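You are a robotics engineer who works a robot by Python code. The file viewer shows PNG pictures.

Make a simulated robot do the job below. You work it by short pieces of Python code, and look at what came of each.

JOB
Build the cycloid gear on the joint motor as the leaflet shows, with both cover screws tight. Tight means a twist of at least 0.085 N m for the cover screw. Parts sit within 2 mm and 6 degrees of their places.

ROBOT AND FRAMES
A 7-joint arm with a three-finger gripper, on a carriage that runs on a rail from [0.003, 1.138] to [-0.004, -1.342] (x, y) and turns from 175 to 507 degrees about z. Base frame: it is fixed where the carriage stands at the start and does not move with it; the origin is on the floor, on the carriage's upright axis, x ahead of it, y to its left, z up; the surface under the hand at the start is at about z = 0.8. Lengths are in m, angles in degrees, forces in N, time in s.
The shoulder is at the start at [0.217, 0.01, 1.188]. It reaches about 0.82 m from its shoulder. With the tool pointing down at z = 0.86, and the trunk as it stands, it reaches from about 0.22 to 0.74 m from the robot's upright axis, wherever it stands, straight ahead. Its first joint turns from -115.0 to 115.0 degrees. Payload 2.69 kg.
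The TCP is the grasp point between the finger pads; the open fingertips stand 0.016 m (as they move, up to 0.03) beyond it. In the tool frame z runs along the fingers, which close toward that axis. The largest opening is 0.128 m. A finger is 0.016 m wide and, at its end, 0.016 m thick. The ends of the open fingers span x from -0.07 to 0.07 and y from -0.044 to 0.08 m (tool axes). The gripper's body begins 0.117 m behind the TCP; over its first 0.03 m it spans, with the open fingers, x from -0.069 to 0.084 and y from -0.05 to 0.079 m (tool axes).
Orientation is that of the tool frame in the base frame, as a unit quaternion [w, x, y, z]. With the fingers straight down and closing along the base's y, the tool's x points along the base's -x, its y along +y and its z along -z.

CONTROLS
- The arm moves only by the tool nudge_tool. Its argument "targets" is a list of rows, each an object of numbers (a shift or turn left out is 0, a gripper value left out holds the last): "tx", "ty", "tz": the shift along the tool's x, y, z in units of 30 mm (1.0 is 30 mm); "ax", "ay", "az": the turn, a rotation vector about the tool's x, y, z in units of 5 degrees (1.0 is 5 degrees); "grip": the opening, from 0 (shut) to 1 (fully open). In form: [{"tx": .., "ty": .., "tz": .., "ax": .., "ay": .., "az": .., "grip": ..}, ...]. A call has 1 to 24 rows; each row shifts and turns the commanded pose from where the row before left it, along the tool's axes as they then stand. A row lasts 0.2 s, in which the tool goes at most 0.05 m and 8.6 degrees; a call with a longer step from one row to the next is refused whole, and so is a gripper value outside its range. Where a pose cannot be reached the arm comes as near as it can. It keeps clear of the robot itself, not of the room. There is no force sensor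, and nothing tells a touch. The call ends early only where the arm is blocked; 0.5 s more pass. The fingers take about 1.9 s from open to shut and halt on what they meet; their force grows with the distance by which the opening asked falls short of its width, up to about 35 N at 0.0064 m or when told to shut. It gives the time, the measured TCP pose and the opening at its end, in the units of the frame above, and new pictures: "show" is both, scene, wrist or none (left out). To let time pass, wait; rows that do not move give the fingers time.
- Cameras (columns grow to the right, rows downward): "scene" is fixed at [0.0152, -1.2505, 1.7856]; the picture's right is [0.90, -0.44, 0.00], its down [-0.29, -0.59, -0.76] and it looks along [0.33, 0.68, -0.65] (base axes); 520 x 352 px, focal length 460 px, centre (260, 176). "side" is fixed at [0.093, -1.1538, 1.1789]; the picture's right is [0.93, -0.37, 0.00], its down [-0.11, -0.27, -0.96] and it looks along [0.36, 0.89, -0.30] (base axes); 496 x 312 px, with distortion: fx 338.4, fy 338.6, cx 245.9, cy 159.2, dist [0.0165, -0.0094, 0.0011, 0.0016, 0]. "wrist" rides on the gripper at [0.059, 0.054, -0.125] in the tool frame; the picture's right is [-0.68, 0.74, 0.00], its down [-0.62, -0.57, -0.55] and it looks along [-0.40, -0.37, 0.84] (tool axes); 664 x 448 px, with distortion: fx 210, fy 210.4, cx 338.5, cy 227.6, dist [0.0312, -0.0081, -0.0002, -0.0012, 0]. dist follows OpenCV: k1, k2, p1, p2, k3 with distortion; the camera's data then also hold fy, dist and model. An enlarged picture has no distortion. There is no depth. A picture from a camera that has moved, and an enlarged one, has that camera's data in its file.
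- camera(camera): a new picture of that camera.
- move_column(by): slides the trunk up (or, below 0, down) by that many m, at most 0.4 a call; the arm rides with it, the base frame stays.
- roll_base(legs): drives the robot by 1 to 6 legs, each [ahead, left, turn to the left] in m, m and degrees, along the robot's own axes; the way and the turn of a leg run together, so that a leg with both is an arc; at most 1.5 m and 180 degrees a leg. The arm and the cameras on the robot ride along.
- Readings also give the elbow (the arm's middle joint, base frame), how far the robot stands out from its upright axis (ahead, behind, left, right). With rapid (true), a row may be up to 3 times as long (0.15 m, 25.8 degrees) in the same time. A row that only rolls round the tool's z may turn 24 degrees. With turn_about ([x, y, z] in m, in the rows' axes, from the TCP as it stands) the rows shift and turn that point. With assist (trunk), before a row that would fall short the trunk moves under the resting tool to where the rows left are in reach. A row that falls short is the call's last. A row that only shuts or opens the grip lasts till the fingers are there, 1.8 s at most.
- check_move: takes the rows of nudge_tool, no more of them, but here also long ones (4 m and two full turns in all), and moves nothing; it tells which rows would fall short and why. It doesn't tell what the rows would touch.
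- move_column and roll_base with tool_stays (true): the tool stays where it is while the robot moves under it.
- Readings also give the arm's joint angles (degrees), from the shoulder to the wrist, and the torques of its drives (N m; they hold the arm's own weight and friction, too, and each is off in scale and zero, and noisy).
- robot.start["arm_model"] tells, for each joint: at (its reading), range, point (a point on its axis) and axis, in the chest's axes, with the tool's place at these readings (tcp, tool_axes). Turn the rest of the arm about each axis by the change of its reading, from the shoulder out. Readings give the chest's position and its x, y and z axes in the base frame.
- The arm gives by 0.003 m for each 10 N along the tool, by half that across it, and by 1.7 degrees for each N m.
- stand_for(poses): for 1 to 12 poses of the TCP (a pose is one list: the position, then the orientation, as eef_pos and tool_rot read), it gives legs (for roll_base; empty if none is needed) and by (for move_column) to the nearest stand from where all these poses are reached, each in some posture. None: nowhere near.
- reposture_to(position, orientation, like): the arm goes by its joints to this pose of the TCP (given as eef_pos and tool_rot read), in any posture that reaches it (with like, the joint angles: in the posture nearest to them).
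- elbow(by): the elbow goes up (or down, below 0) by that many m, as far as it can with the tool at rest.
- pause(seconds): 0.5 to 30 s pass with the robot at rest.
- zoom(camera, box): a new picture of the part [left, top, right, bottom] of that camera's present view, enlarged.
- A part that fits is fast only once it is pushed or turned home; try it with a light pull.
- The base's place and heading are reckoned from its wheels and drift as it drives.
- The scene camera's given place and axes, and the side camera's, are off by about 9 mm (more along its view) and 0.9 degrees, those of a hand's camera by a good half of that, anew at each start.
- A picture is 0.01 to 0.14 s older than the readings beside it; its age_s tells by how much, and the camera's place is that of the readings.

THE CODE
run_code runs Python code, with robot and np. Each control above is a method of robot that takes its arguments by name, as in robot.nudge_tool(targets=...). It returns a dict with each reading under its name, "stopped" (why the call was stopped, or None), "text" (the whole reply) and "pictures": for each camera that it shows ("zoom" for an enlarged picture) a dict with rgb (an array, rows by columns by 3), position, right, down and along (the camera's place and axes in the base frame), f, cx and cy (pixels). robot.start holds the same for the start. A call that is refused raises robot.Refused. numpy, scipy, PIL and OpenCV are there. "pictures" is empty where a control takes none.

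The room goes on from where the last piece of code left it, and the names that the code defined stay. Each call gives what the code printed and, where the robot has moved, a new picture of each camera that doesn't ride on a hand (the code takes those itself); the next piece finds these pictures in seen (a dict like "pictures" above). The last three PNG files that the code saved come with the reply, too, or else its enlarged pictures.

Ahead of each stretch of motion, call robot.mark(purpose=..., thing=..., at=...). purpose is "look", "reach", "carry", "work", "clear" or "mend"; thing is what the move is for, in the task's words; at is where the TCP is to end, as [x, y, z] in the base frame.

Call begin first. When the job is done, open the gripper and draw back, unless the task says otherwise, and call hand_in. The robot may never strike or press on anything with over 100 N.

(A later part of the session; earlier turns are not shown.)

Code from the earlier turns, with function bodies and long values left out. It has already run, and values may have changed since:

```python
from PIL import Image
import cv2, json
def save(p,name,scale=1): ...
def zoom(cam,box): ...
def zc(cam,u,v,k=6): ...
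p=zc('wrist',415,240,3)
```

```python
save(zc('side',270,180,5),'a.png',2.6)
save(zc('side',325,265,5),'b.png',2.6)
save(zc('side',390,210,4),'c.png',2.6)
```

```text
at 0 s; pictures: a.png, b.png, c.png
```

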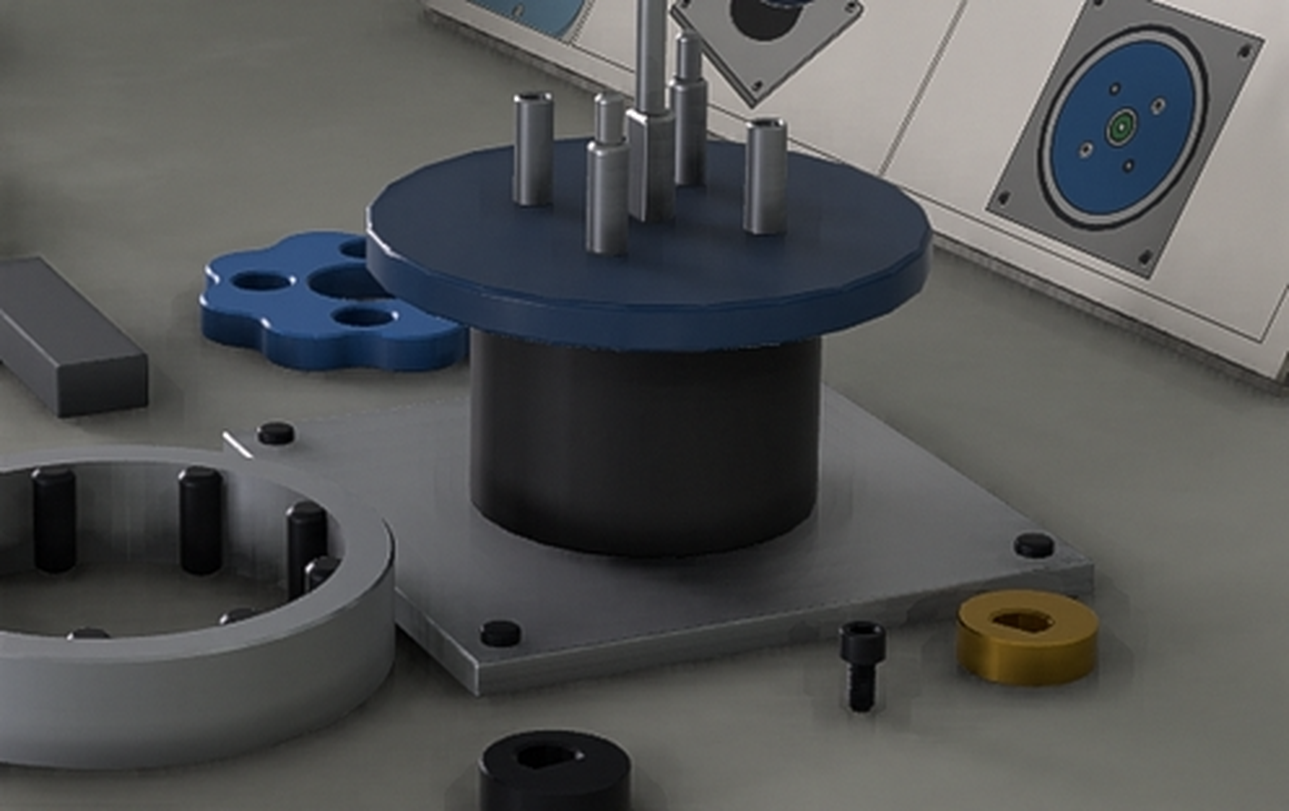

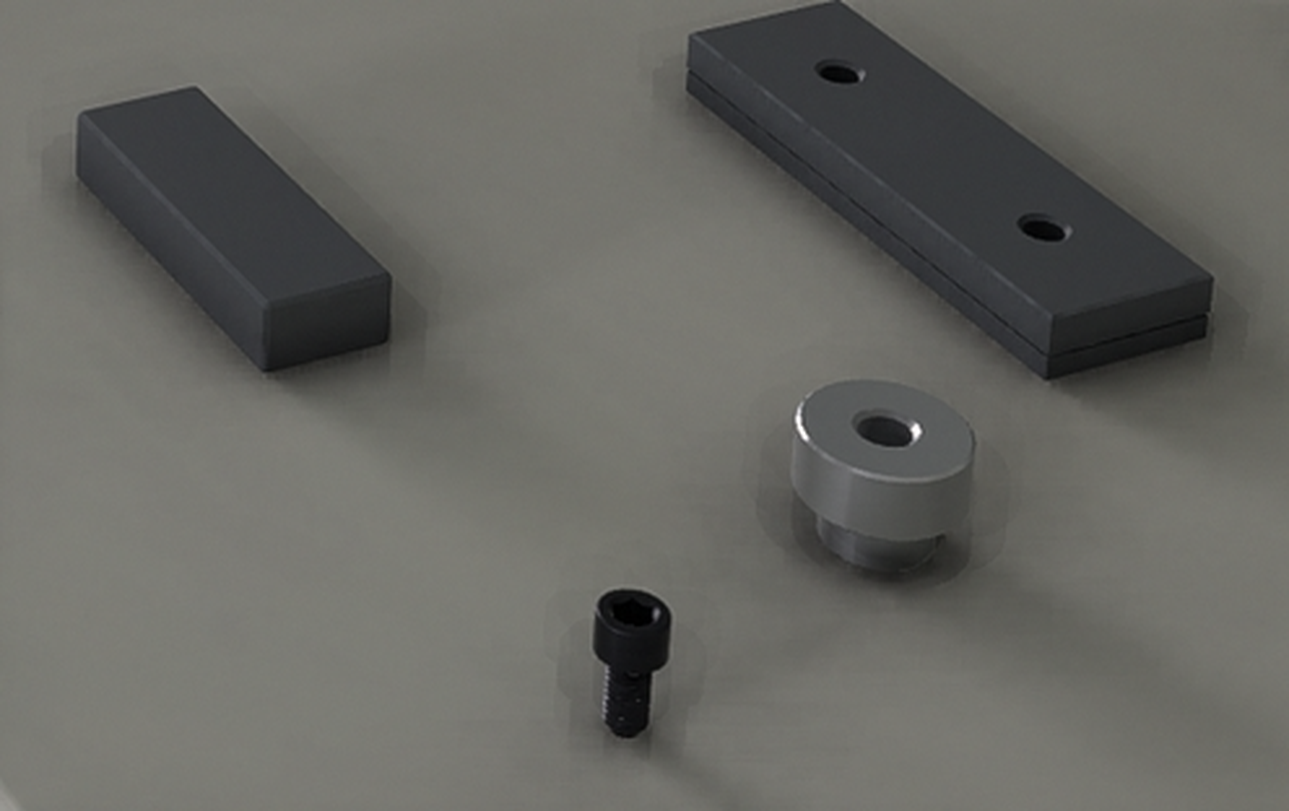

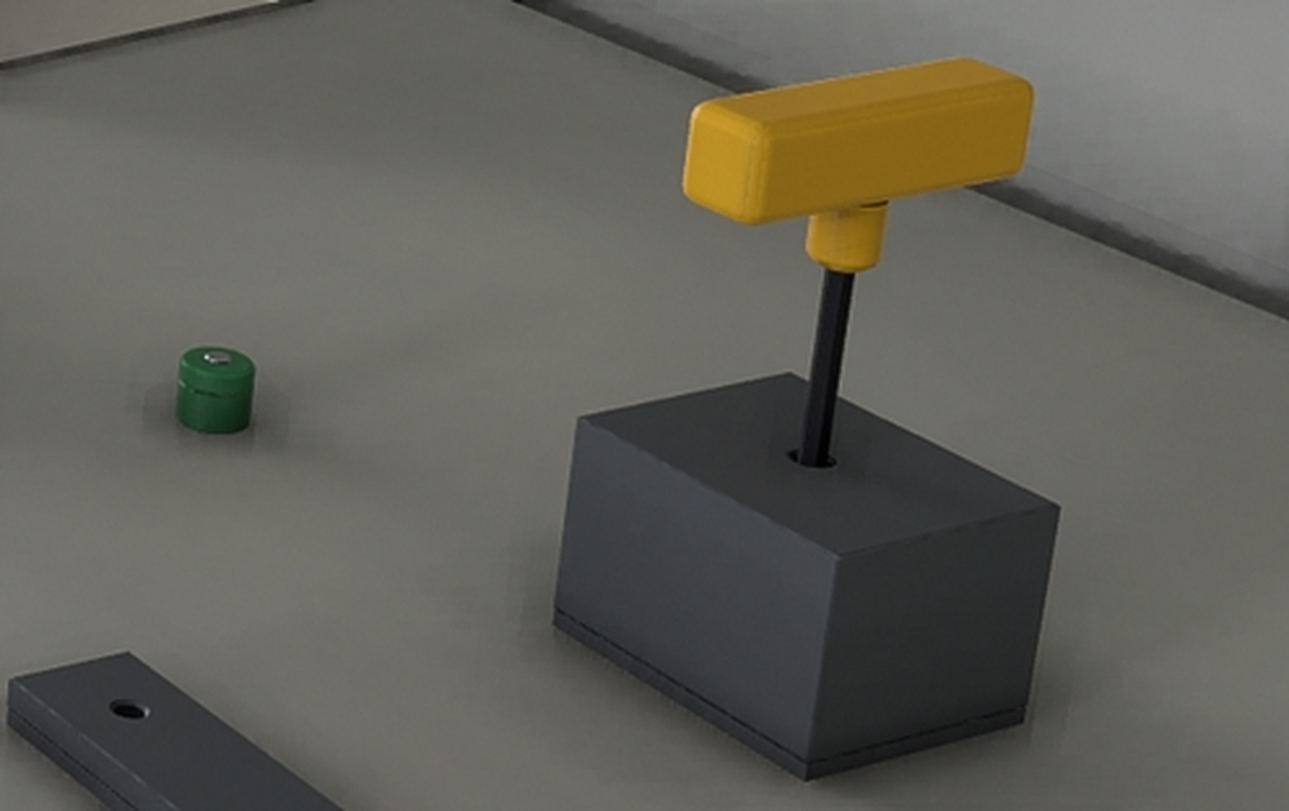

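```python
save(zc('side',212,160,6),'a.png',2.6)
save(zc('side',230,28,4),'b.png',2.6)
save(zc('wrist',365,50,4),'c.png',2)
```

```text
Traceback (most recent call last):
  File "code7", line 3, in <module>
    save(zc('side',230,28,4),'b.png',2.6)
         ~~^^^^^^^^^^^^^^^^^
  File "code2", line 6, in zc
    return zoom(cam,[u-W/k/2,v-H/k/2,u+W/k/2,v+H/k/2])
  File "code2", line 3, in zoom
    return robot.zoom(camera=cam,box=[float(b) for b in box])['pictures']['zoom']
           ~~~~~~~~~~^^^^^^^^^^^^^^^^^^^^^^^^^^^^^^^^^^^^^^^^
Refused: -11.0 is not a number from 0 to 312
at 0 s; pictures: a.png
```

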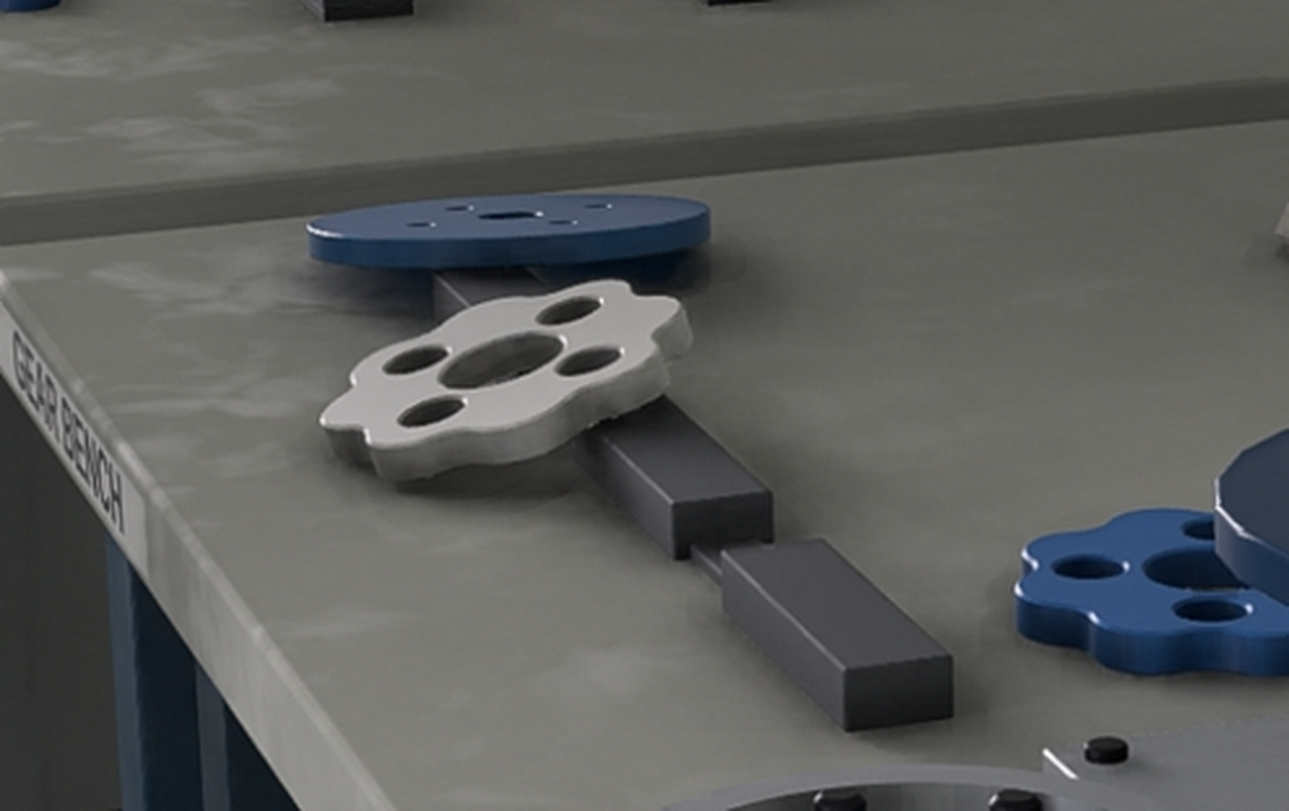

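```python
DIM={'scene':(520,352),'side':(496,312),'wrist':(664,448)}
def zc(cam,u,v,k=6):
    W,H=DIM[cam]
    w,h=W/k/2,H/k/2
    u=min(max(u,w),W-w); v=min(max(v,h),H-h)
    p=zoom(cam,[max(0,u-w),max(0,v-h),min(W,u+w),min(H,v+h)]); p['cam']=cam
    return p
p=zc('side',230,28,4); save(p,'a.png',2.4); print({a:b for a,b in p.items() if a!='rgb'})
p=zc('wrist',365,50,4); save(p,'b.png',2); print({a:b for a,b in p.items() if a!='rgb'})
p=zc('wrist',280,190,5); save(p,'c.png',2); print({a:b for a,b in p.items() if a!='rgb'})
print(robot.start['text'])
```

```text
{'position': array([ 0.093 , -1.1538,  1.1789]), 'right': array([ 0.9278, -0.3732,  0.    ]), 'down': array([-0.1103, -0.2742, -0.9553]), 'along': array([ 0.3565,  0.8863, -0.2955]), 'f': 1353.4, 'cx': 311.7, 'cy': 635.6, 'age_s': 0.072, 'cam': 'side'}
{'position': array([0.4336, 0.0308, 1.3369]), 'right': array([0.677, 0.736, 0.001]), 'down': array([ 0.6151, -0.5666,  0.5483]), 'along': array([ 0.4041, -0.3706, -0.8363]), 'f': 850.9, 'cx': 225.9, 'cy': 902.6, 'age_s': 0.026, 'cam': 'wrist'}
{'position': array([0.4336, 0.0308, 1.3369]), 'right': array([0.677, 0.736, 0.001]), 'down': array([ 0.6151, -0.5666,  0.5483]), 'along': array([ 0.4041, -0.3706, -0.8363]), 'f': 1054.1, 'cx': 621.8, 'cy': 410.7, 'age_s': 0.026, 'cam': 'wrist'}
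time_s: 0.0
eef_pos: [0.4929, -0.024, 1.212]
tool_rot: [0.0, 0.0, 1.0, 0.0]
finger_gap: 0.1276
joint angles: [-3.6, 10.6, 1.4, 97.6, -29.5, 97.1, -36.5]
joint torques: [0.72, -0.11, -7.81, -5.88, 0.12, 0.13, -0.23]
elbow: [0.259, 0.0054, 1.4938]
trunk travel left (down, up): [-0.825, 0.165]
robot x, y, heading: [-0.0005, 0.0001, -0.1]
stands out: [0.573, 0.218, 1.349, 1.552]
chest position: [-0.0003, 0.0005, 1.2072]
chest axes: [[1.0, 0.0, 0.0], [0.0, 1.0, 0.0], [0.0, 0.0, 1.0]]
at 0 s; pictures: a.png, b.png, c.png
```

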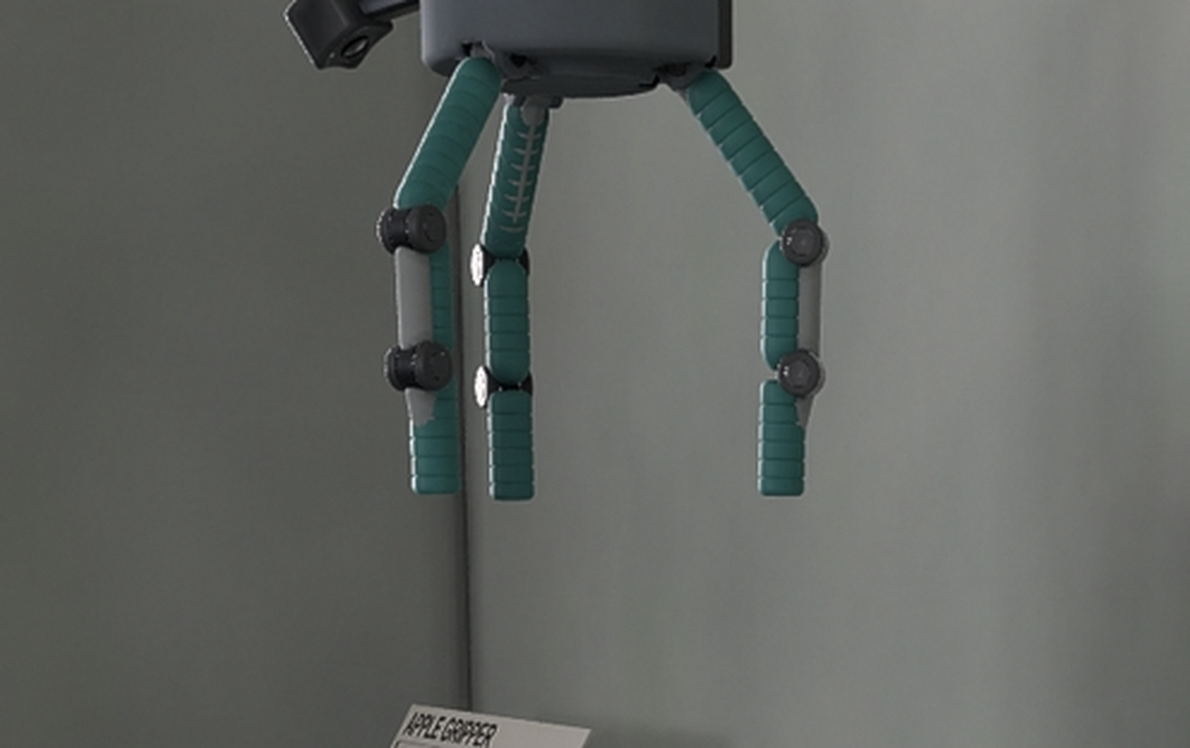

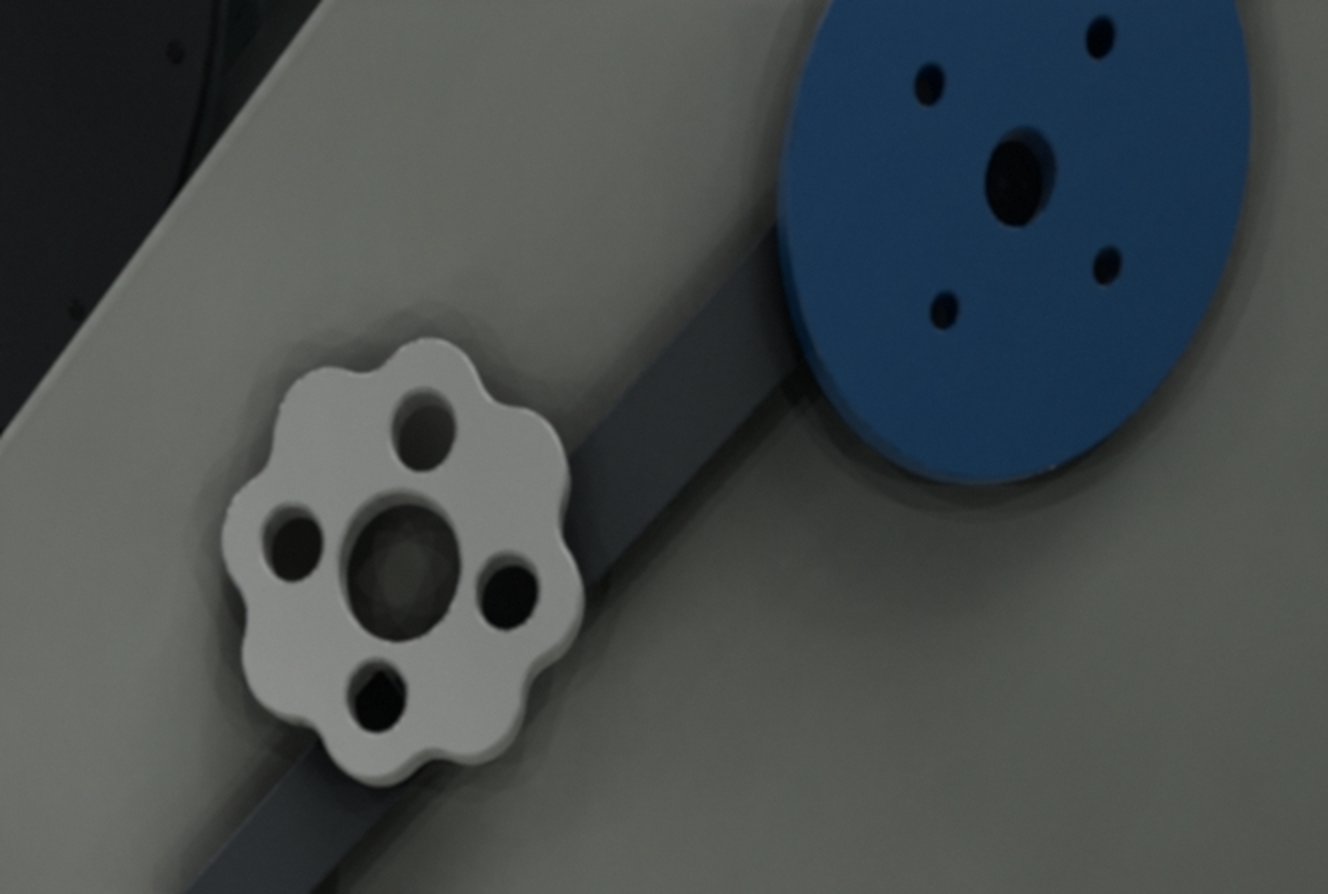

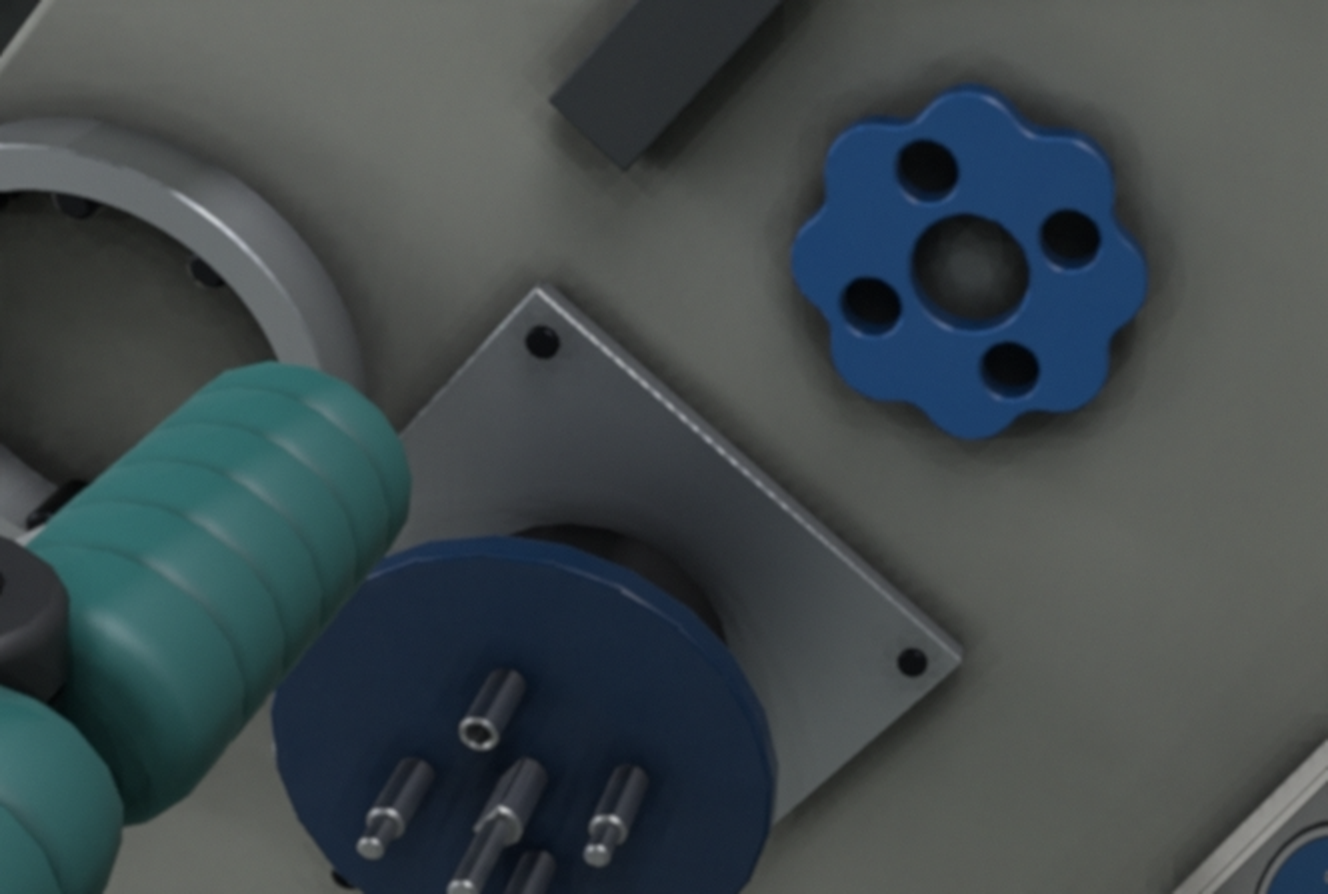

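```python
from scipy.spatial.transform import Rotation as Rot
from scipy.optimize import least_squares
from scipy import ndimage as ndi
np.set_printoptions(precision=4,suppress=True,linewidth=160)
CAL={'scene':np.zeros(6),'side':np.zeros(6),'wrist':np.zeros(6)}
def camRP(p,cal=None):
    R=np.array([p['right'],p['down'],p['along']],float)
    U,S,Vt=np.linalg.svd(R); R=U@Vt
    c=(CAL if cal is None else cal)[p['cam']]
    P=np.array(p['position'])+R.T@c[3:]+p.get('dP',0)
    R=Rot.from_rotvec(c[:3]).as_matrix()@R
    if 'dR' in p: R=R@p['dR'].T
    return R,P
def proj(p,X,cal=None):
    R,P=camRP(p,cal); Y=(np.asarray(X,float)-P)@R.T
    x=Y[...,0]/Y[...,2]; y=Y[...,1]/Y[...,2]
    if 'dist' in p:
        k1,k2,p1,p2,k3=p['dist']; r2=x*x+y*y; s=1+k1*r2+k2*r2*r2
        x,y=x*s+2*p1*x*y+p2*(r2+2*x*x), y*s+p1*(r2+2*y*y)+2*p2*x*y
    return np.stack([p['cx']+p['f']*x,p['cy']+p.get('fy',p['f'])*y],-1)
def ray(p,uv,cal=None):
    R,P=camRP(p,cal); uv=np.asarray(uv,float)
    x=(uv[...,0]-p['cx'])/p['f']; y=(uv[...,1]-p['cy'])/p.get('fy',p['f'])
    d=np.stack([x,y,np.ones_like(x)],-1)@R
    return P,d/np.linalg.norm(d,axis=-1,keepdims=True)
def onz(p,uv,z,cal=None):
    P,d=ray(p,uv,cal); return P+d*((z-P[2])/d[...,2:3])
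def tri(obs,cal=None):
    A=np.zeros((3,3));b=np.zeros(3)
    for p,uv in obs:
        P,d=ray(p,uv,cal); M=np.eye(3)-np.outer(d,d); A+=M;b+=M@P
    return np.linalg.solve(A,b)
S0=dict(robot.start['pictures']['scene'],cam='scene'); D0=dict(robot.start['pictures']['side'],cam='side'); W0=dict(robot.start['pictures']['wrist'],cam='wrist')
pts={'motor_top':((272,165),(271,166),0.86),'yellow':((299,196),(300,197),0.81),'blue':((249,151),(248,171),0.81),'red':((295,233),(296,221),0.804),'black':((266,215),(263,207),.81),'white':((199,129),(202,158),.82),'cover':((196,106),(203,148),.82),'ring':((233,195),(228,190),.825),'screw1':((287.5,201),(287,199),.82),'screw2':((313,305),(324,282),.82),'bush':((328,290),(343,267),.82),'cap':((341,210),(348,206),.815),'key':((389,212),(411,181),.92)}
for k,(a,b,z) in pts.items():
    print(k,onz(S0,a,z),tri([(S0,a),(D0,b)]))
for n,a,b in [('leaf TL',(284,30),(283,85)),('leaf TR',(364,78),(360,93)),('leaf BR',(319,161),(320,178)),('leaf BL',(250,103),(253,149))]:
    print(n,tri([(S0,a),(D0,b)]))
```

```text
motor_top [ 0.5433 -0.2542  0.86  ] [ 0.554  -0.2293  0.8376]
yellow [ 0.578  -0.3712  0.81  ] [ 0.6058 -0.3264  0.7607]
blue [ 0.5351 -0.0975  0.81  ] [ 0.5577 -0.0342  0.7576]
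red [ 0.4948 -0.4949  0.804 ] [ 0.5139 -0.4623  0.7625]
black [ 0.4498 -0.3997  0.81  ] [ 0.4666 -0.3614  0.767 ]
white [0.4213 0.0893 0.82  ] [0.434  0.1603 0.7691]
cover [0.4651 0.2413 0.82  ] [0.4824 0.3268 0.7648]
ring [ 0.3907 -0.2927  0.825 ] [ 0.4005 -0.2561  0.7891]
screw1 [ 0.5301 -0.3842  0.82  ] [ 0.5576 -0.3342  0.7652]
screw2 [ 0.4117 -0.7305  0.82  ] [ 0.4351 -0.7009  0.7643]
bush [ 0.4677 -0.7097  0.82  ] [ 0.4911 -0.6834  0.7718]
cap [ 0.6573 -0.4833  0.815 ] [ 0.6886 -0.4471  0.7685]
key [ 0.6975 -0.6281  0.92  ] [ 0.714  -0.6176  0.9016]
leaf TL [0.8552 0.2679 1.0436]
leaf TR [ 0.9059 -0.1951  1.0509]
leaf BR [ 0.7636 -0.1962  0.7562]
leaf BL [0.7075 0.2737 0.7493]
at 0 s; pictures: none, as the robot has not moved
```

```python
PIC={}
PIC['sA']=zc('scene',270,180); PIC['dA']=zc('side',270,180,5); PIC['wA']=zc('wrist',280,190,5)
PIC['sB']=zc('scene',215,135,4); PIC['dB']=zc('side',212,160,6); PIC['wB']=zc('wrist',365,50,4)
PIC['sC']=zc('scene',320,282); PIC['dC']=zc('side',325,265,5)
PIC['sD']=zc('scene',375,230); PIC['dD']=zc('side',390,210,4)
PIC['dG']=zc('side',230,28,4)
OBS=[]
def add(pic,sc,**kw):
    for n,uv in kw.items(): OBS.append((n,pic,np.array(uv,float)/sc))
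add('sA',2.5,b1=(257,345),b2=(528,733),b3=(1097,538),pA=(546,75),pB=(808,132),dN=(634,148),yel=(1086,680),sc1=(911,748))
add('dA',2.6,b1=(275,431),b2=(500,630),b3=(1034,542),pA=(533,96),pB=(766,122),dN=(609,97),dF=(688,35),yel=(1028,615),sc1=(862,630))
add('wA',2,b1=(542,342),pA=(479,733),dN=(371,846),dF=(598,853),sh=(462,886),bl1=(1071,237),bl2=(1009,369),bl3=(870,304),bl4=(927,169),blc=(970,270),bar1=(551,101),bar2=(624,168))
add('sB',2.5,bl1=(990,553),bl2=(1073,603),bl3=(991,655),bl4=(909,605),blc=(991,605),bar1=(765,752),bar2=(832,733),wc=(488,380),w1=(426,366),w2=(529,325),w3=(551,392),w4=(447,433),cc=(458,149),c1=(417,128),c2=(518,127),c3=(500,171),c4=(398,171),sh=(1218,595),dF=(1246,586))
add('dB',2.6,wc=(501,360),w1=(415,360),w2=(569,309),w3=(588,360),w4=(432,411),cc=(510,215),c1=(459,208),c2=(598,206),c3=(563,222),c4=(420,224),bar1=(845,671),bar2=(952,656),bl3=(1212,609),bl4=(1088,566))
add('wB',2,wc=(400,565),w1=(423,428),w2=(507,590),w3=(377,693),w4=(292,541),cc=(1020,177),c1=(1100,36),c2=(1107,265),c3=(944,309),c4=(930,83))
add('sC',2.5,bush=(771,562),sc2=(542,791),h1=(787,55),h2=(946,264),k1=(254,408),k2=(363,362),k3=(87,156),k4=(196,112))
add('dC',2.6,bush=(887,428),sc2=(633,609),h1=(840,71),h2=(1044,227),k1=(266,306),k2=(390,274),k3=(78,115),k4=(196,87))
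add('sD',2.5,cap=(143,148),t1=(528,427),t2=(770,694),t3=(1046,581))
add('dD',2.6,cap=(217,356),t1=(579,417),t2=(837,555),t3=(1060,506))
# try the hole pairings of the wrist view
def resid_pt(n,cal=None):
    o=[(PIC[p],uv) for m,p,uv in OBS if m==n]; X=tri(o,cal)
    return X,[np.linalg.norm(proj(p,X,cal)-uv) for p,uv in o]
for n in dict.fromkeys(m for m,_,_ in OBS):
    X,r=resid_pt(n); print(n,X,np.round(r,1))
```

```text
b1 [ 0.455  -0.2274  0.8141] [31.8 27.3 11.3]
b2 [ 0.4853 -0.2926  0.7659] [6.3 5.5]
b3 [ 0.627  -0.2916  0.7655] [3.4 2.9]
pA [ 0.5012 -0.2709  0.9044] [30.5 27.2 12.8]
pB [ 0.5741 -0.2474  0.8666] [5.2 4.4]
dN [ 0.5015 -0.3093  0.9141] [29.6 26.9 12.6]
yel [ 0.6022 -0.3306  0.7658] [3.2 2.8]
sc1 [ 0.5536 -0.3394  0.7736] [4.2 3.8]
dF [ 0.5401 -0.2708  0.9145] [26.3 12.5 20.4]
sh [ 0.52   -0.2865  0.9458] [9.8 5.9]
bl1 [ 0.5269 -0.1082  0.8389] [7.7 4.2]
bl2 [ 0.5406 -0.1438  0.8372] [8.3 4.8]
bl3 [ 0.5062 -0.1576  0.8147] [11.9 22.4 31.8]
bl4 [ 0.4922 -0.1214  0.8149] [12.6 22.6 31.6]
blc [ 0.5161 -0.1324  0.8372] [7.2 4. ]
bar1 [ 0.4183 -0.1745  0.818 ] [13.4 22.  33.1]
bar2 [ 0.4412 -0.1748  0.8181] [12.3 21.8 32.3]
wc [0.4055 0.0464 0.8257] [24.2 30.1 17.8]
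w1 [0.3898 0.0688 0.8215] [24.9 30.4 19.5]
w2 [0.4272 0.0621 0.8324] [24.7 30.2 18.1]
w3 [0.4209 0.0241 0.8302] [24.  30.4 16.1]
w4 [0.3838 0.0302 0.8199] [24.2 30.5 17.4]
cc [0.4487 0.1983 0.8201] [26.  28.1 26.5]
c1 [0.4413 0.225  0.8161] [26.2 27.7 29. ]
c2 [0.4754 0.2056 0.8182] [26.1 28.  25.6]
c3 [0.4561 0.1719 0.824 ] [25.7 28.4 23.7]
c4 [0.4222 0.1914 0.8219] [26.  28.3 27.1]
bush [ 0.4893 -0.6858  0.7754] [2.5 2.8]
sc2 [ 0.4301 -0.7065  0.7736] [1.  1.2]
h1 [ 0.5557 -0.5869  0.7686] [1.1 1.2]
h2 [ 0.5558 -0.6412  0.7688] [2.4 2.6]
k1 [ 0.4262 -0.6113  0.7667] [2.3 2.4]
k2 [ 0.4488 -0.6119  0.7676] [1.3 1.4]
k3 [ 0.4251 -0.5486  0.7675] [3.6 3.7]
k4 [ 0.4482 -0.5489  0.7681] [3. 3.]
cap [ 0.6828 -0.4545  0.7756] [0.3 0.2]
t1 [ 0.6815 -0.5811  0.815 ] [2.8 2.3]
t2 [ 0.6812 -0.656   0.8164] [4.5 3.9]
t3 [ 0.7438 -0.6573  0.817 ] [5.9 5.2]
at 0 s; pictures: 032_zoom.png, 033_zoom.png, 034_zoom.png
```

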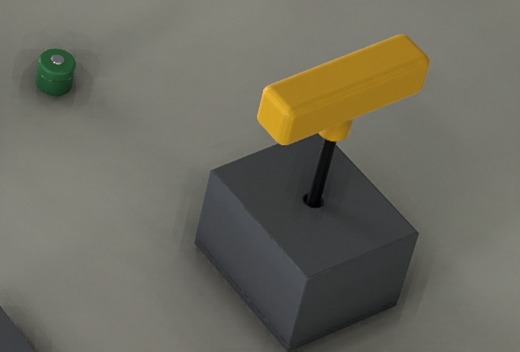

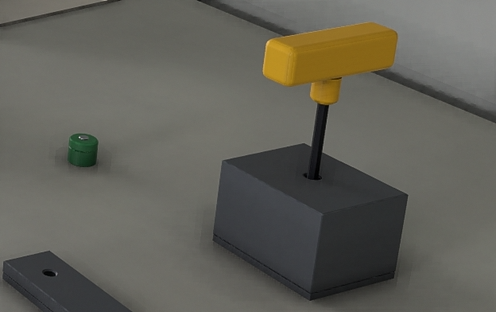

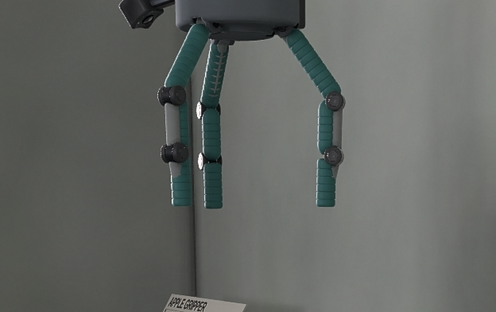

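```python
PIC['sG']=zc('scene',225,28,6); save(PIC['sG'],'a.png',2.5)
PIC['dG2']=zc('side',232,35,6); save(PIC['dG2'],'b.png',2.5)
PIC['wG']=zc('wrist',335,215,2.5); save(PIC['wG'],'c.png',2)
```

```text
at 0 s; pictures: a.png, b.png, c.png
```

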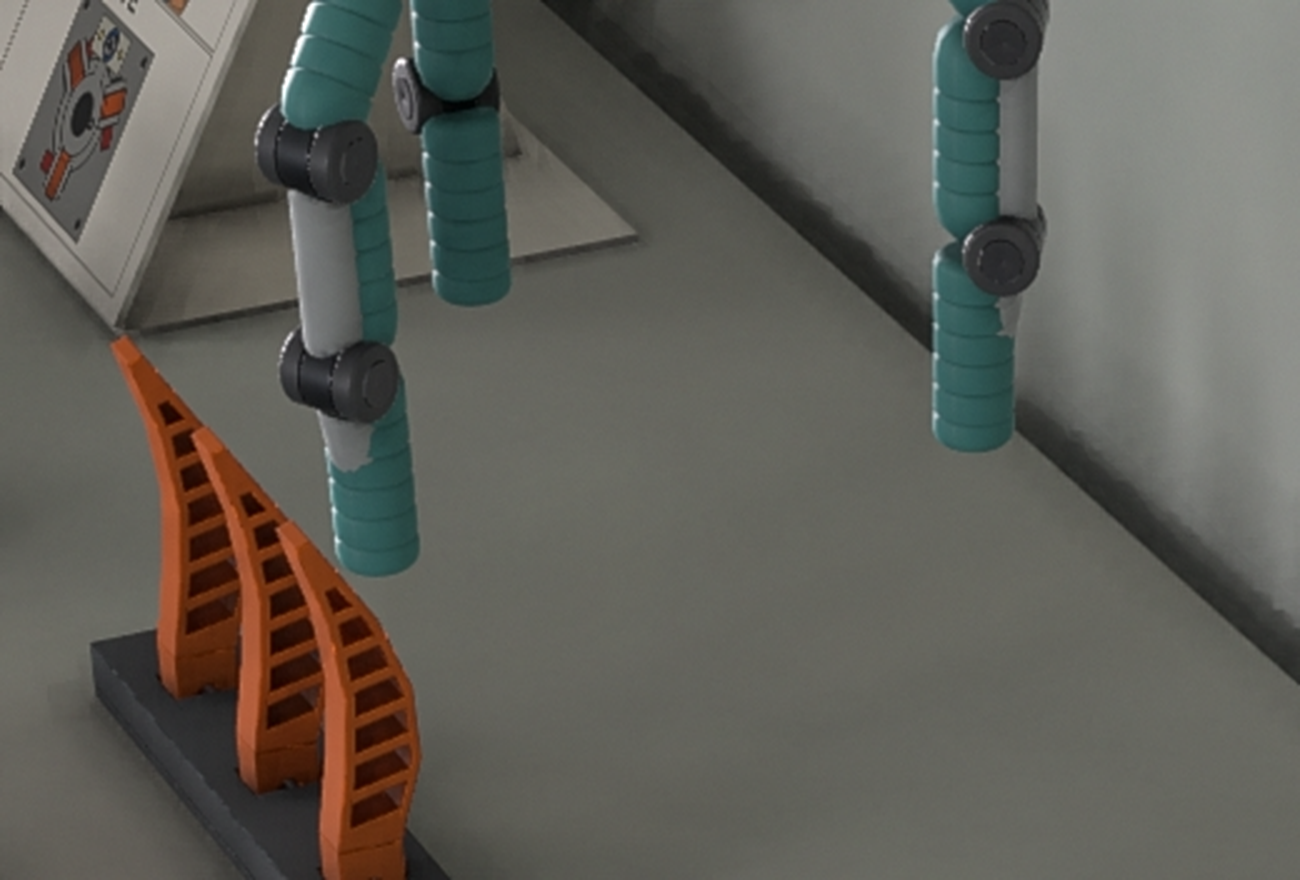

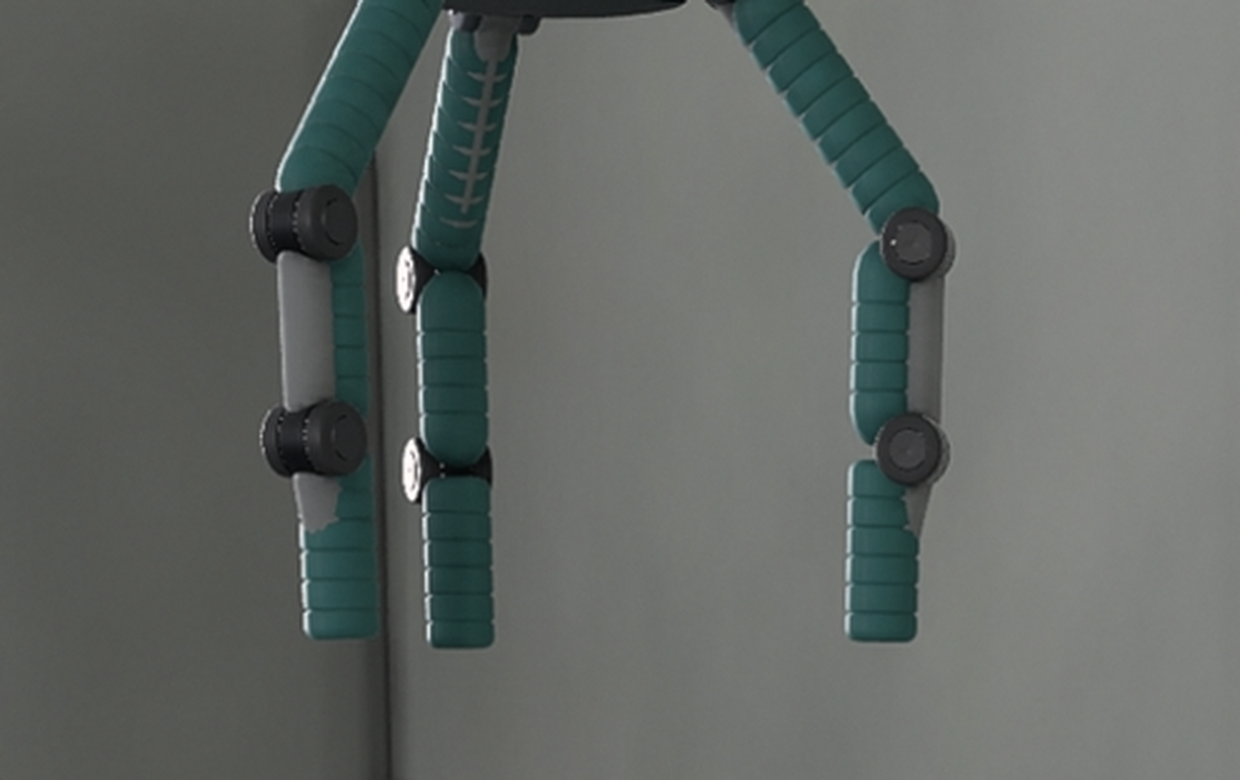

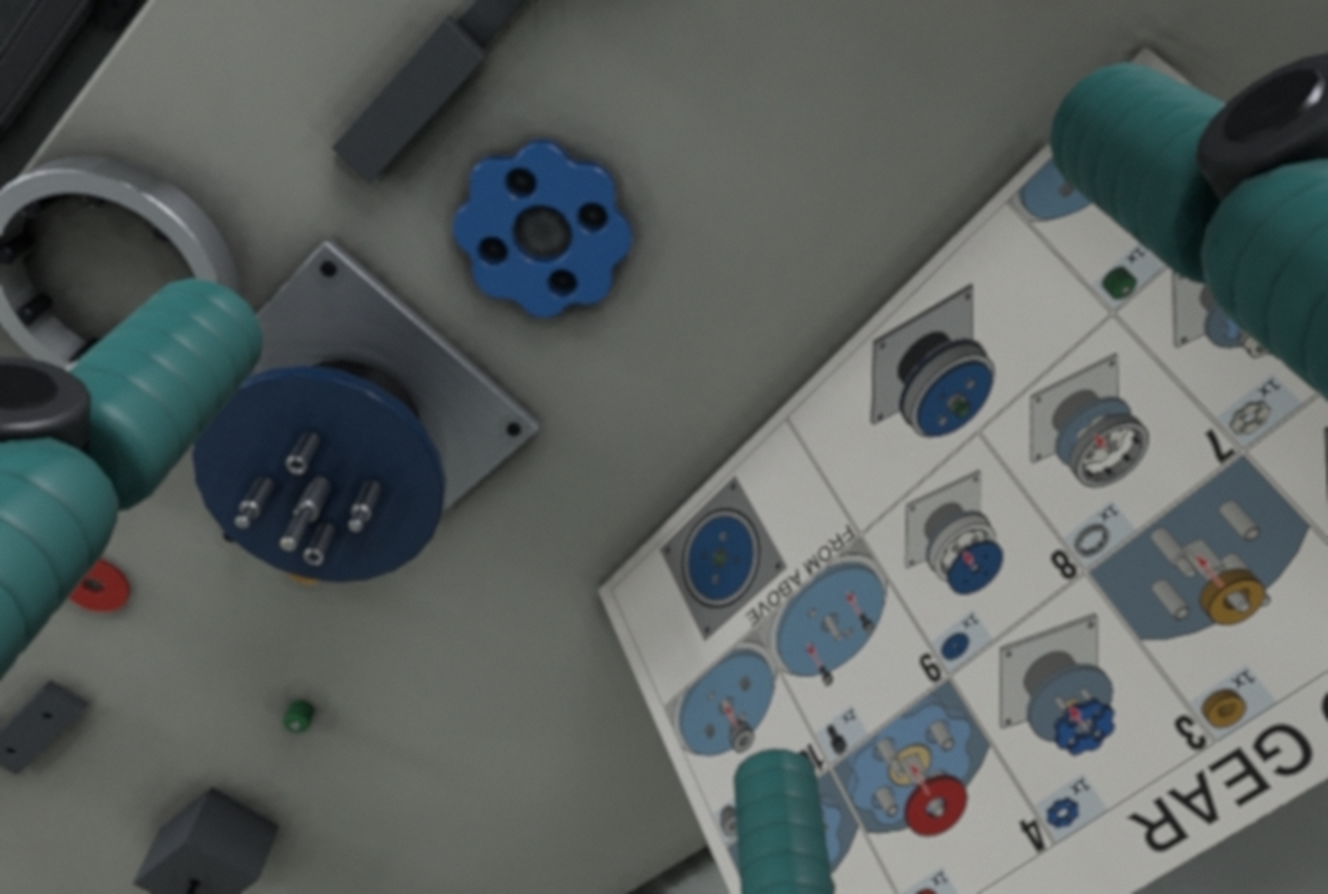

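```python
add('sG',2.5,fL=(378,556),fM=(472,288),fR=(974,433))
add('dG2',2.5,fL=(341,638),fM=(461,647),fR=(881,641))
add('wG',2,cap=(296,722),h1=(46,715),h2=(10,750),pB=(315,556),sh=(288,543),b1=(329,268),blc=(543,232))
KNOWN={'fL':np.array([0.4929-0.0622,-0.024-0.0359,1.196]),'fM':np.array([0.4929,-0.024+0.0718,1.196]),'fR':np.array([0.4929+0.0622,-0.024-0.0359,1.196])}
def bundle(verbose=True):
    names=list(dict.fromkeys(m for m,_,_ in OBS))
    X0=np.array([resid_pt(n)[0] for n in names])
    cams=['scene','side','wrist']
    def un(x): return {c:x[6*i:6*i+6] for i,c in enumerate(cams)}, dict(zip(names,x[18:].reshape(-1,3)))
    bypic={}
    for n,p,uv in OBS: bypic.setdefault(p,[]).append((n,uv))
    def f(x):
        cal,X=un(x); r=[]
        for p,l in bypic.items():
            r.append(((proj(PIC[p],np.array([X[n] for n,_ in l]),cal)-np.array([u for _,u in l]))/0.7).ravel())
        for c in cams:
            s=0.6 if c=='wrist' else 1
            r.append(cal[c][:3]/(np.radians(0.6)*s)); r.append(cal[c][3:]/(np.array([.005,.005,.009])*s))
        for n,v in KNOWN.items(): r.append((X[n]-v)/0.001)
        for g in [['b1','b2','b3'],['pA','pB'],['dN','dF'],['bl1','bl2','bl3','bl4','blc'],['bar1','bar2','k1','k2','k3','k4'],['h1','h2'],['t1','t2','t3'],['sc1','sc2']]:
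            z=np.array([X[n][2] for n in g]); r.append((z-z.mean())/0.0003)
        return np.concatenate(r)
    s=least_squares(f,np.concatenate([np.concatenate([CAL[c] for c in cams]),X0.ravel()]),loss='soft_l1',f_scale=2,x_scale=0.001)
    cal,X=un(s.x); CAL.update(cal)
    cov=np.linalg.inv(s.jac.T@s.jac); sd=np.sqrt(np.diag(cov))
    for i,c in enumerate(cams): print(c,np.degrees(cal[c][:3]),cal[c][3:]*1000,'sd',np.degrees(sd[6*i:6*i+3]),sd[6*i+3:6*i+6]*1000)
    if verbose:
        for i,n in enumerate(names): print(n,X[n],np.round(sd[18+3*i:21+3*i]*1000,1),np.round([np.linalg.norm(proj(PIC[p],X[n])-uv) for m,p,uv in OBS if m==n],1))
    return X
X=bundle()
```

```text
scene [ 0.8929 -0.0483 -0.1139] [ 1.4853  5.7274 10.4671] sd [0.1331 0.1479 0.1837] [3.4463 3.3316 6.3576]
side [-0.3849 -0.3113 -0.2805] [ 1.5184 -1.1154  0.4514] sd [0.0887 0.1374 0.1914] [2.9914 2.1742 5.2705]
wrist [ 0.5155  0.0686 -0.2491] [-4.1431 -1.789  -1.2197] sd [0.1806 0.1755 0.1622] [1.6289 1.3978 1.5095]
b1 [ 0.4534 -0.2409  0.8102] [1.6 1.5 1.9] [0.4 0.4 0.2 0.6]
b2 [ 0.453  -0.3709  0.8104] [1.8 1.9 1.9] [0.3 0.5]
b3 [ 0.5826 -0.3714  0.8104] [2.1 2.  1.9] [0.1 0.2]
pA [ 0.4987 -0.2864  0.9003] [1.5 1.5 1.5] [0.1 0.4 0.5]
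pB [ 0.5376 -0.325   0.9002] [1.6 1.7 1.5] [0.3 0.1 0.5]
dN [ 0.4986 -0.3253  0.9105] [1.5 1.6 1.5] [0.1 0.1 0.1]
yel [ 0.5597 -0.407   0.8107] [2.  2.2 2.1] [0. 0.]
sc1 [ 0.5145 -0.4159  0.8189] [2.  2.2 2. ] [0.5 1.1]
dF [ 0.5376 -0.2864  0.9104] [1.5 1.6 1.5] [0.3 0.3 0.4]
sh [ 0.5175 -0.3056  0.9272] [1.5 1.6 1.5] [0.5 0.4 0.7]
bl1 [ 0.5279 -0.1204  0.8097] [1.5 1.3 1.9] [0.1 0.2]
bl2 [ 0.5415 -0.1574  0.8097] [1.6 1.4 1.9] [0. 0.]
bl3 [ 0.505  -0.1709  0.8098] [1.5 1.4 1.9] [0.4 0.5 0.6]
bl4 [ 0.4914 -0.1343  0.8098] [1.5 1.3 1.9] [0.1 0.3 0.2]
blc [ 0.5164 -0.1454  0.8096] [1.5 1.3 1.9] [0.1 0.6 0.5]
bar1 [ 0.4173 -0.1876  0.8136] [1.6 1.4 1.9] [0.8 0.7 0.5]
bar2 [ 0.44   -0.1879  0.8136] [1.6 1.4 1.9] [0.5 0.2 0.5]
wc [0.406  0.035  0.8204] [1.5 1.5 1.9] [0.4 0.2 0.2]
w1 [0.3905 0.0574 0.8163] [1.5 1.5 1.9] [0.2 0.2 0.1]
w2 [0.4277 0.0507 0.8268] [1.4 1.5 1.9] [0.1 0.1 0. ]
w3 [0.4212 0.0126 0.8248] [1.4 1.4 1.9] [0.3 0.2 0.1]
w4 [0.3843 0.0189 0.8148] [1.5 1.5 1.9] [0.3 0.3 0.1]
cc [0.4497 0.1863 0.8151] [1.5 1.9 2. ] [0.1 0.  0.1]
c1 [0.4424 0.2126 0.8114] [1.5 2.  2. ] [0.1 0.1 0.1]
c2 [0.4763 0.1935 0.8132] [1.5 1.9 2. ] [0.1 0.1 0. ]
c3 [0.457  0.1602 0.8188] [1.5 1.8 2. ] [0.1 0.3 0.2]
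c4 [0.4233 0.1795 0.817 ] [1.5 1.9 2. ] [0.2 0.1 0. ]
bush [ 0.4546 -0.7327  0.8197] [2.5 3.3 2. ] [0.4 0.3]
sc2 [ 0.3995 -0.7524  0.8193] [2.6 3.3 2. ] [0.6 0.7]
h1 [ 0.5164 -0.6416  0.8128] [2.3 2.9 2. ] [0.3 0.3 0.5]
h2 [ 0.5164 -0.6914  0.8128] [2.4 3.1 2. ] [0.4 0.3 0.5]
k1 [ 0.3961 -0.6656  0.8135] [2.4 2.9 1.9] [0.2 0.3]
k2 [ 0.4172 -0.6656  0.8135] [2.4 2.9 1.9] [0.1 0.1]
k3 [ 0.3959 -0.6074  0.8135] [2.3 2.7 1.9] [0.2 0.3]
k4 [ 0.4173 -0.6073  0.8135] [2.3 2.7 1.9] [0.1 0.1]
cap [ 0.6354 -0.5184  0.8171] [2.2 2.5 2.1] [0.2 0.5 0.6]
t1 [ 0.6366 -0.6323  0.8508] [2.4 2.9 2. ] [0.  0.1]
t2 [ 0.6375 -0.7004  0.8509] [2.5 3.2 2. ] [0.3 0.4]
t3 [ 0.6963 -0.7014  0.8508] [2.7 3.2 2. ] [0.2 0.3]
fL [ 0.4304 -0.06    1.1962] [0.7 0.8 0.6] [0.1 0.2]
fM [0.493  0.0482 1.196 ] [0.7 0.9 0.6] [0.3 0.3]
fR [ 0.5556 -0.0599  1.196 ] [0.7 0.8 0.7] [0.3 0.2]
at 0 s; pictures: none, as the robot has not moved
```

```python
def circ(c,r,n=72,a0=0,a1=360,R=None):
    a=np.radians(np.linspace(a0,a1,n,endpoint=(abs(a1-a0)<360)))
    P=np.stack([np.cos(a),np.sin(a),0*a],1); T=np.stack([-np.sin(a),np.cos(a),0*a],1)
    if R is not None: P=P@R.T; T=T@R.T
    return np.asarray(c)+r*P,T
def seg(a,b,n=12):
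    a=np.asarray(a,float);b=np.asarray(b,float);t=np.linspace(0,1,n)[:,None]
    return a+(b-a)*t,np.tile((b-a)/np.linalg.norm(b-a),(n,1))
def azim(p,c):
    P=camRP(p)[1]; return np.degrees(np.arctan2(P[1]-c[1],P[0]-c[0]))
def sil(p,c,r,z0,z1,n=10,sides=(1,-1)):
    P=camRP(p)[1]; d=np.hypot(P[0]-c[0],P[1]-c[1]); az=np.radians(azim(p,c)); h=np.arccos(min(1,r/d))
    return [seg([c[0]+r*np.cos(az+s*h),c[1]+r*np.sin(az+s*h),z0],[c[0]+r*np.cos(az+s*h),c[1]+r*np.sin(az+s*h),z1],n) for s in sides]
def near(p,c,r,n=36,w=80): a=azim(p,c); return circ(c,r,n,a-w,a+w)
def far(p,c,r,n=36,w=80): a=azim(p,c)+180; return circ(c,r,n,a-w,a+w)
def cat(l): return np.concatenate([a for a,b in l]),np.concatenate([b for a,b in l])
def fimg(p):
    if 'fi' not in p: p['fi']=ndi.gaussian_filter(np.sqrt(p['rgb'].astype(np.float32)+4),(0.7,0.7,0))
    return p['fi']
def fmask(p):
    if 'fm' not in p:
        h=cv2.cvtColor(cv2.GaussianBlur(p['rgb'],(0,0),1.2),cv2.COLOR_RGB2HSV)
        m=(h[...,0]>78)&(h[...,0]<95)&(h[...,1]>85)&(h[...,2]>22)
        m=ndi.binary_opening(m,iterations=2)
        p['fm']=ndi.binary_dilation(m,iterations=4)
    return p['fm']
def edges(p,P,T,w,nofinger=True,thr=0.12):
    uv=proj(p,P); t=proj(p,P+T*1e-4)-uv; t/=np.linalg.norm(t,axis=1,keepdims=True)+1e-12; n=np.stack([-t[:,1],t[:,0]],1)
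    s=np.arange(-w-1,w+1.01,0.25); im=fimg(p); H,W=im.shape[:2]; prof=0
    for o in (-1.5,-0.75,0,0.75,1.5):
        q=uv[:,None]+n[:,None]*s[None,:,None]+t[:,None]*o
        prof=prof+np.stack([ndi.map_coordinates(im[...,c],[q[...,1]-.5,q[...,0]-.5],order=1,mode='nearest') for c in range(3)],-1)/5
    g=np.linalg.norm(prof[:,4:]-prof[:,:-4],axis=-1); ss=s[2:-2]
    g=ndi.gaussian_filter1d(g,1.5,axis=1)
    gw=g*np.exp(-0.5*(ss/(w*1.0))**2); i=gw.argmax(1); k=np.arange(len(i))
    for _ in range(6):
        ip=np.clip(i+1,0,len(ss)-1); im_=np.clip(i-1,0,len(ss)-1)
        i=np.where(g[k,ip]>g[k,i],ip,np.where(g[k,im_]>g[k,i],im_,i))
    ok=(i>0)&(i<len(ss)-1)&(g[k,i]>thr)&(uv[:,0]>3)&(uv[:,0]<W-3)&(uv[:,1]>3)&(uv[:,1]<H-3)
    i=np.clip(i,1,len(ss)-2); a,b,c=g[k,i-1],g[k,i],g[k,i+1]
    off=ss[i]+0.25*np.clip(0.5*(a-c)/(a-2*b+c-1e-9),-1,1); e=uv+n*off[:,None]
    if nofinger:
        m=fmask(p); ok&=~m[np.clip(e[:,1].astype(int),0,H-1),np.clip(e[:,0].astype(int),0,W-1)]
    return e,n,ok
def efit(model,x0,pics,ws=(6,4,2.5,2),sig=None,nofinger=True,quiet=False,thr=0.12):
    x0=np.array(x0,float); x=x0.copy(); sig=np.full(len(x0),0.01) if sig is None else np.array(sig,float)
    for w in ws:
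        M=[edges(p,*cat(model(x,p)),w*p.get('wk',1),nofinger,thr) for p in pics]
        def f(y):
            xx=x0+y*sig
            return np.concatenate([(((proj(p,cat(model(xx,p))[0])-e)*n).sum(1))[ok]/p.get('wk',1) for p,(e,n,ok) in zip(pics,M)]+[y*0.7])
        s=least_squares(f,(x-x0)/sig,loss='cauchy' if w<5 else 'soft_l1',f_scale=0.7); x=x0+s.x*sig
    if not quiet: print('fit',np.array2string(x,precision=5),'n',[int(m[2].sum()) for m in M],'med %.2f'%np.median(np.abs(s.fun)))
    return x
def show(items,name='a.png',size=620,cols=2,pad=25):
    tiles=[]
    for p,curves in items:
        uv=proj(p,cat(curves)[0]); H,W=p['rgb'].shape[:2]
        lo=np.maximum(uv.min(0)-pad,0); hi=np.minimum(uv.max(0)+pad,[W,H]); c=(lo+hi)/2; h=max(hi-lo)/2; k=size/(2*h)
        A=np.array([[k,0,-k*(c[0]-h)+0.5*k-0.5],[0,k,-k*(c[1]-h)+0.5*k-0.5]])
        im=cv2.warpAffine((255*(p['rgb']/255.)**0.7).astype(np.uint8),A,(size,size),flags=cv2.INTER_CUBIC)
        for q in (uv-(c-h))*k-0.5:
            if abs(q).max()<5000: cv2.circle(im,(int(q[0]*16),int(q[1]*16)),18,(255,0,255),-1,cv2.LINE_AA,4)
        tiles.append(im)
    while len(tiles)%cols: tiles.append(np.zeros_like(tiles[0]))
    Image.fromarray(np.vstack([np.hstack(tiles[i:i+cols]) for i in range(0,len(tiles),cols)])).save(name)
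def look(cam,Xp,k=6):
    if cam=='wrist': b=dict(robot.camera(camera='wrist')['pictures']['wrist'],cam='wrist')
    else: b=S0 if cam=='scene' else D0
    u,v=proj(b,Xp); return zc(cam,u,v,k)
def cyl(x,p):
    c=[x[0],x[1],x[2]]; return [circ(c,x[3]),near(p,[x[0],x[1],x[4]],x[3])]+sil(p,c,x[3],x[4]+.001,x[2]-.001,6)
G={}; it=[]
for n,uv,z,r in [('yellow',None,.8107,.013),('black',(266.3,215.2),.8107,.013),('red',(294.8,232.9),.804,.019)]:
    c=X['yel'] if uv is None else onz(S0,uv,z)
    ps=[look('scene',c),look('side',c)]; PIC['s'+n],PIC['d'+n]=ps
    G[n]=efit(cyl,[c[0],c[1],z,r,0.8007],ps); it+=[(p,cyl(G[n],p)) for p in ps]
show(it,'a.png',430,cols=2)
```

```text
fit [ 0.55988 -0.40719  0.81016  0.01472  0.80077] n [120, 120] med 0.34
fit [ 0.436   -0.43454  0.81041  0.01473  0.80125] n [119, 117] med 0.25
fit [ 0.47975 -0.52433  0.80444  0.02125  0.80127] n [117, 120] med 0.22
at 0 s; pictures: a.png
```

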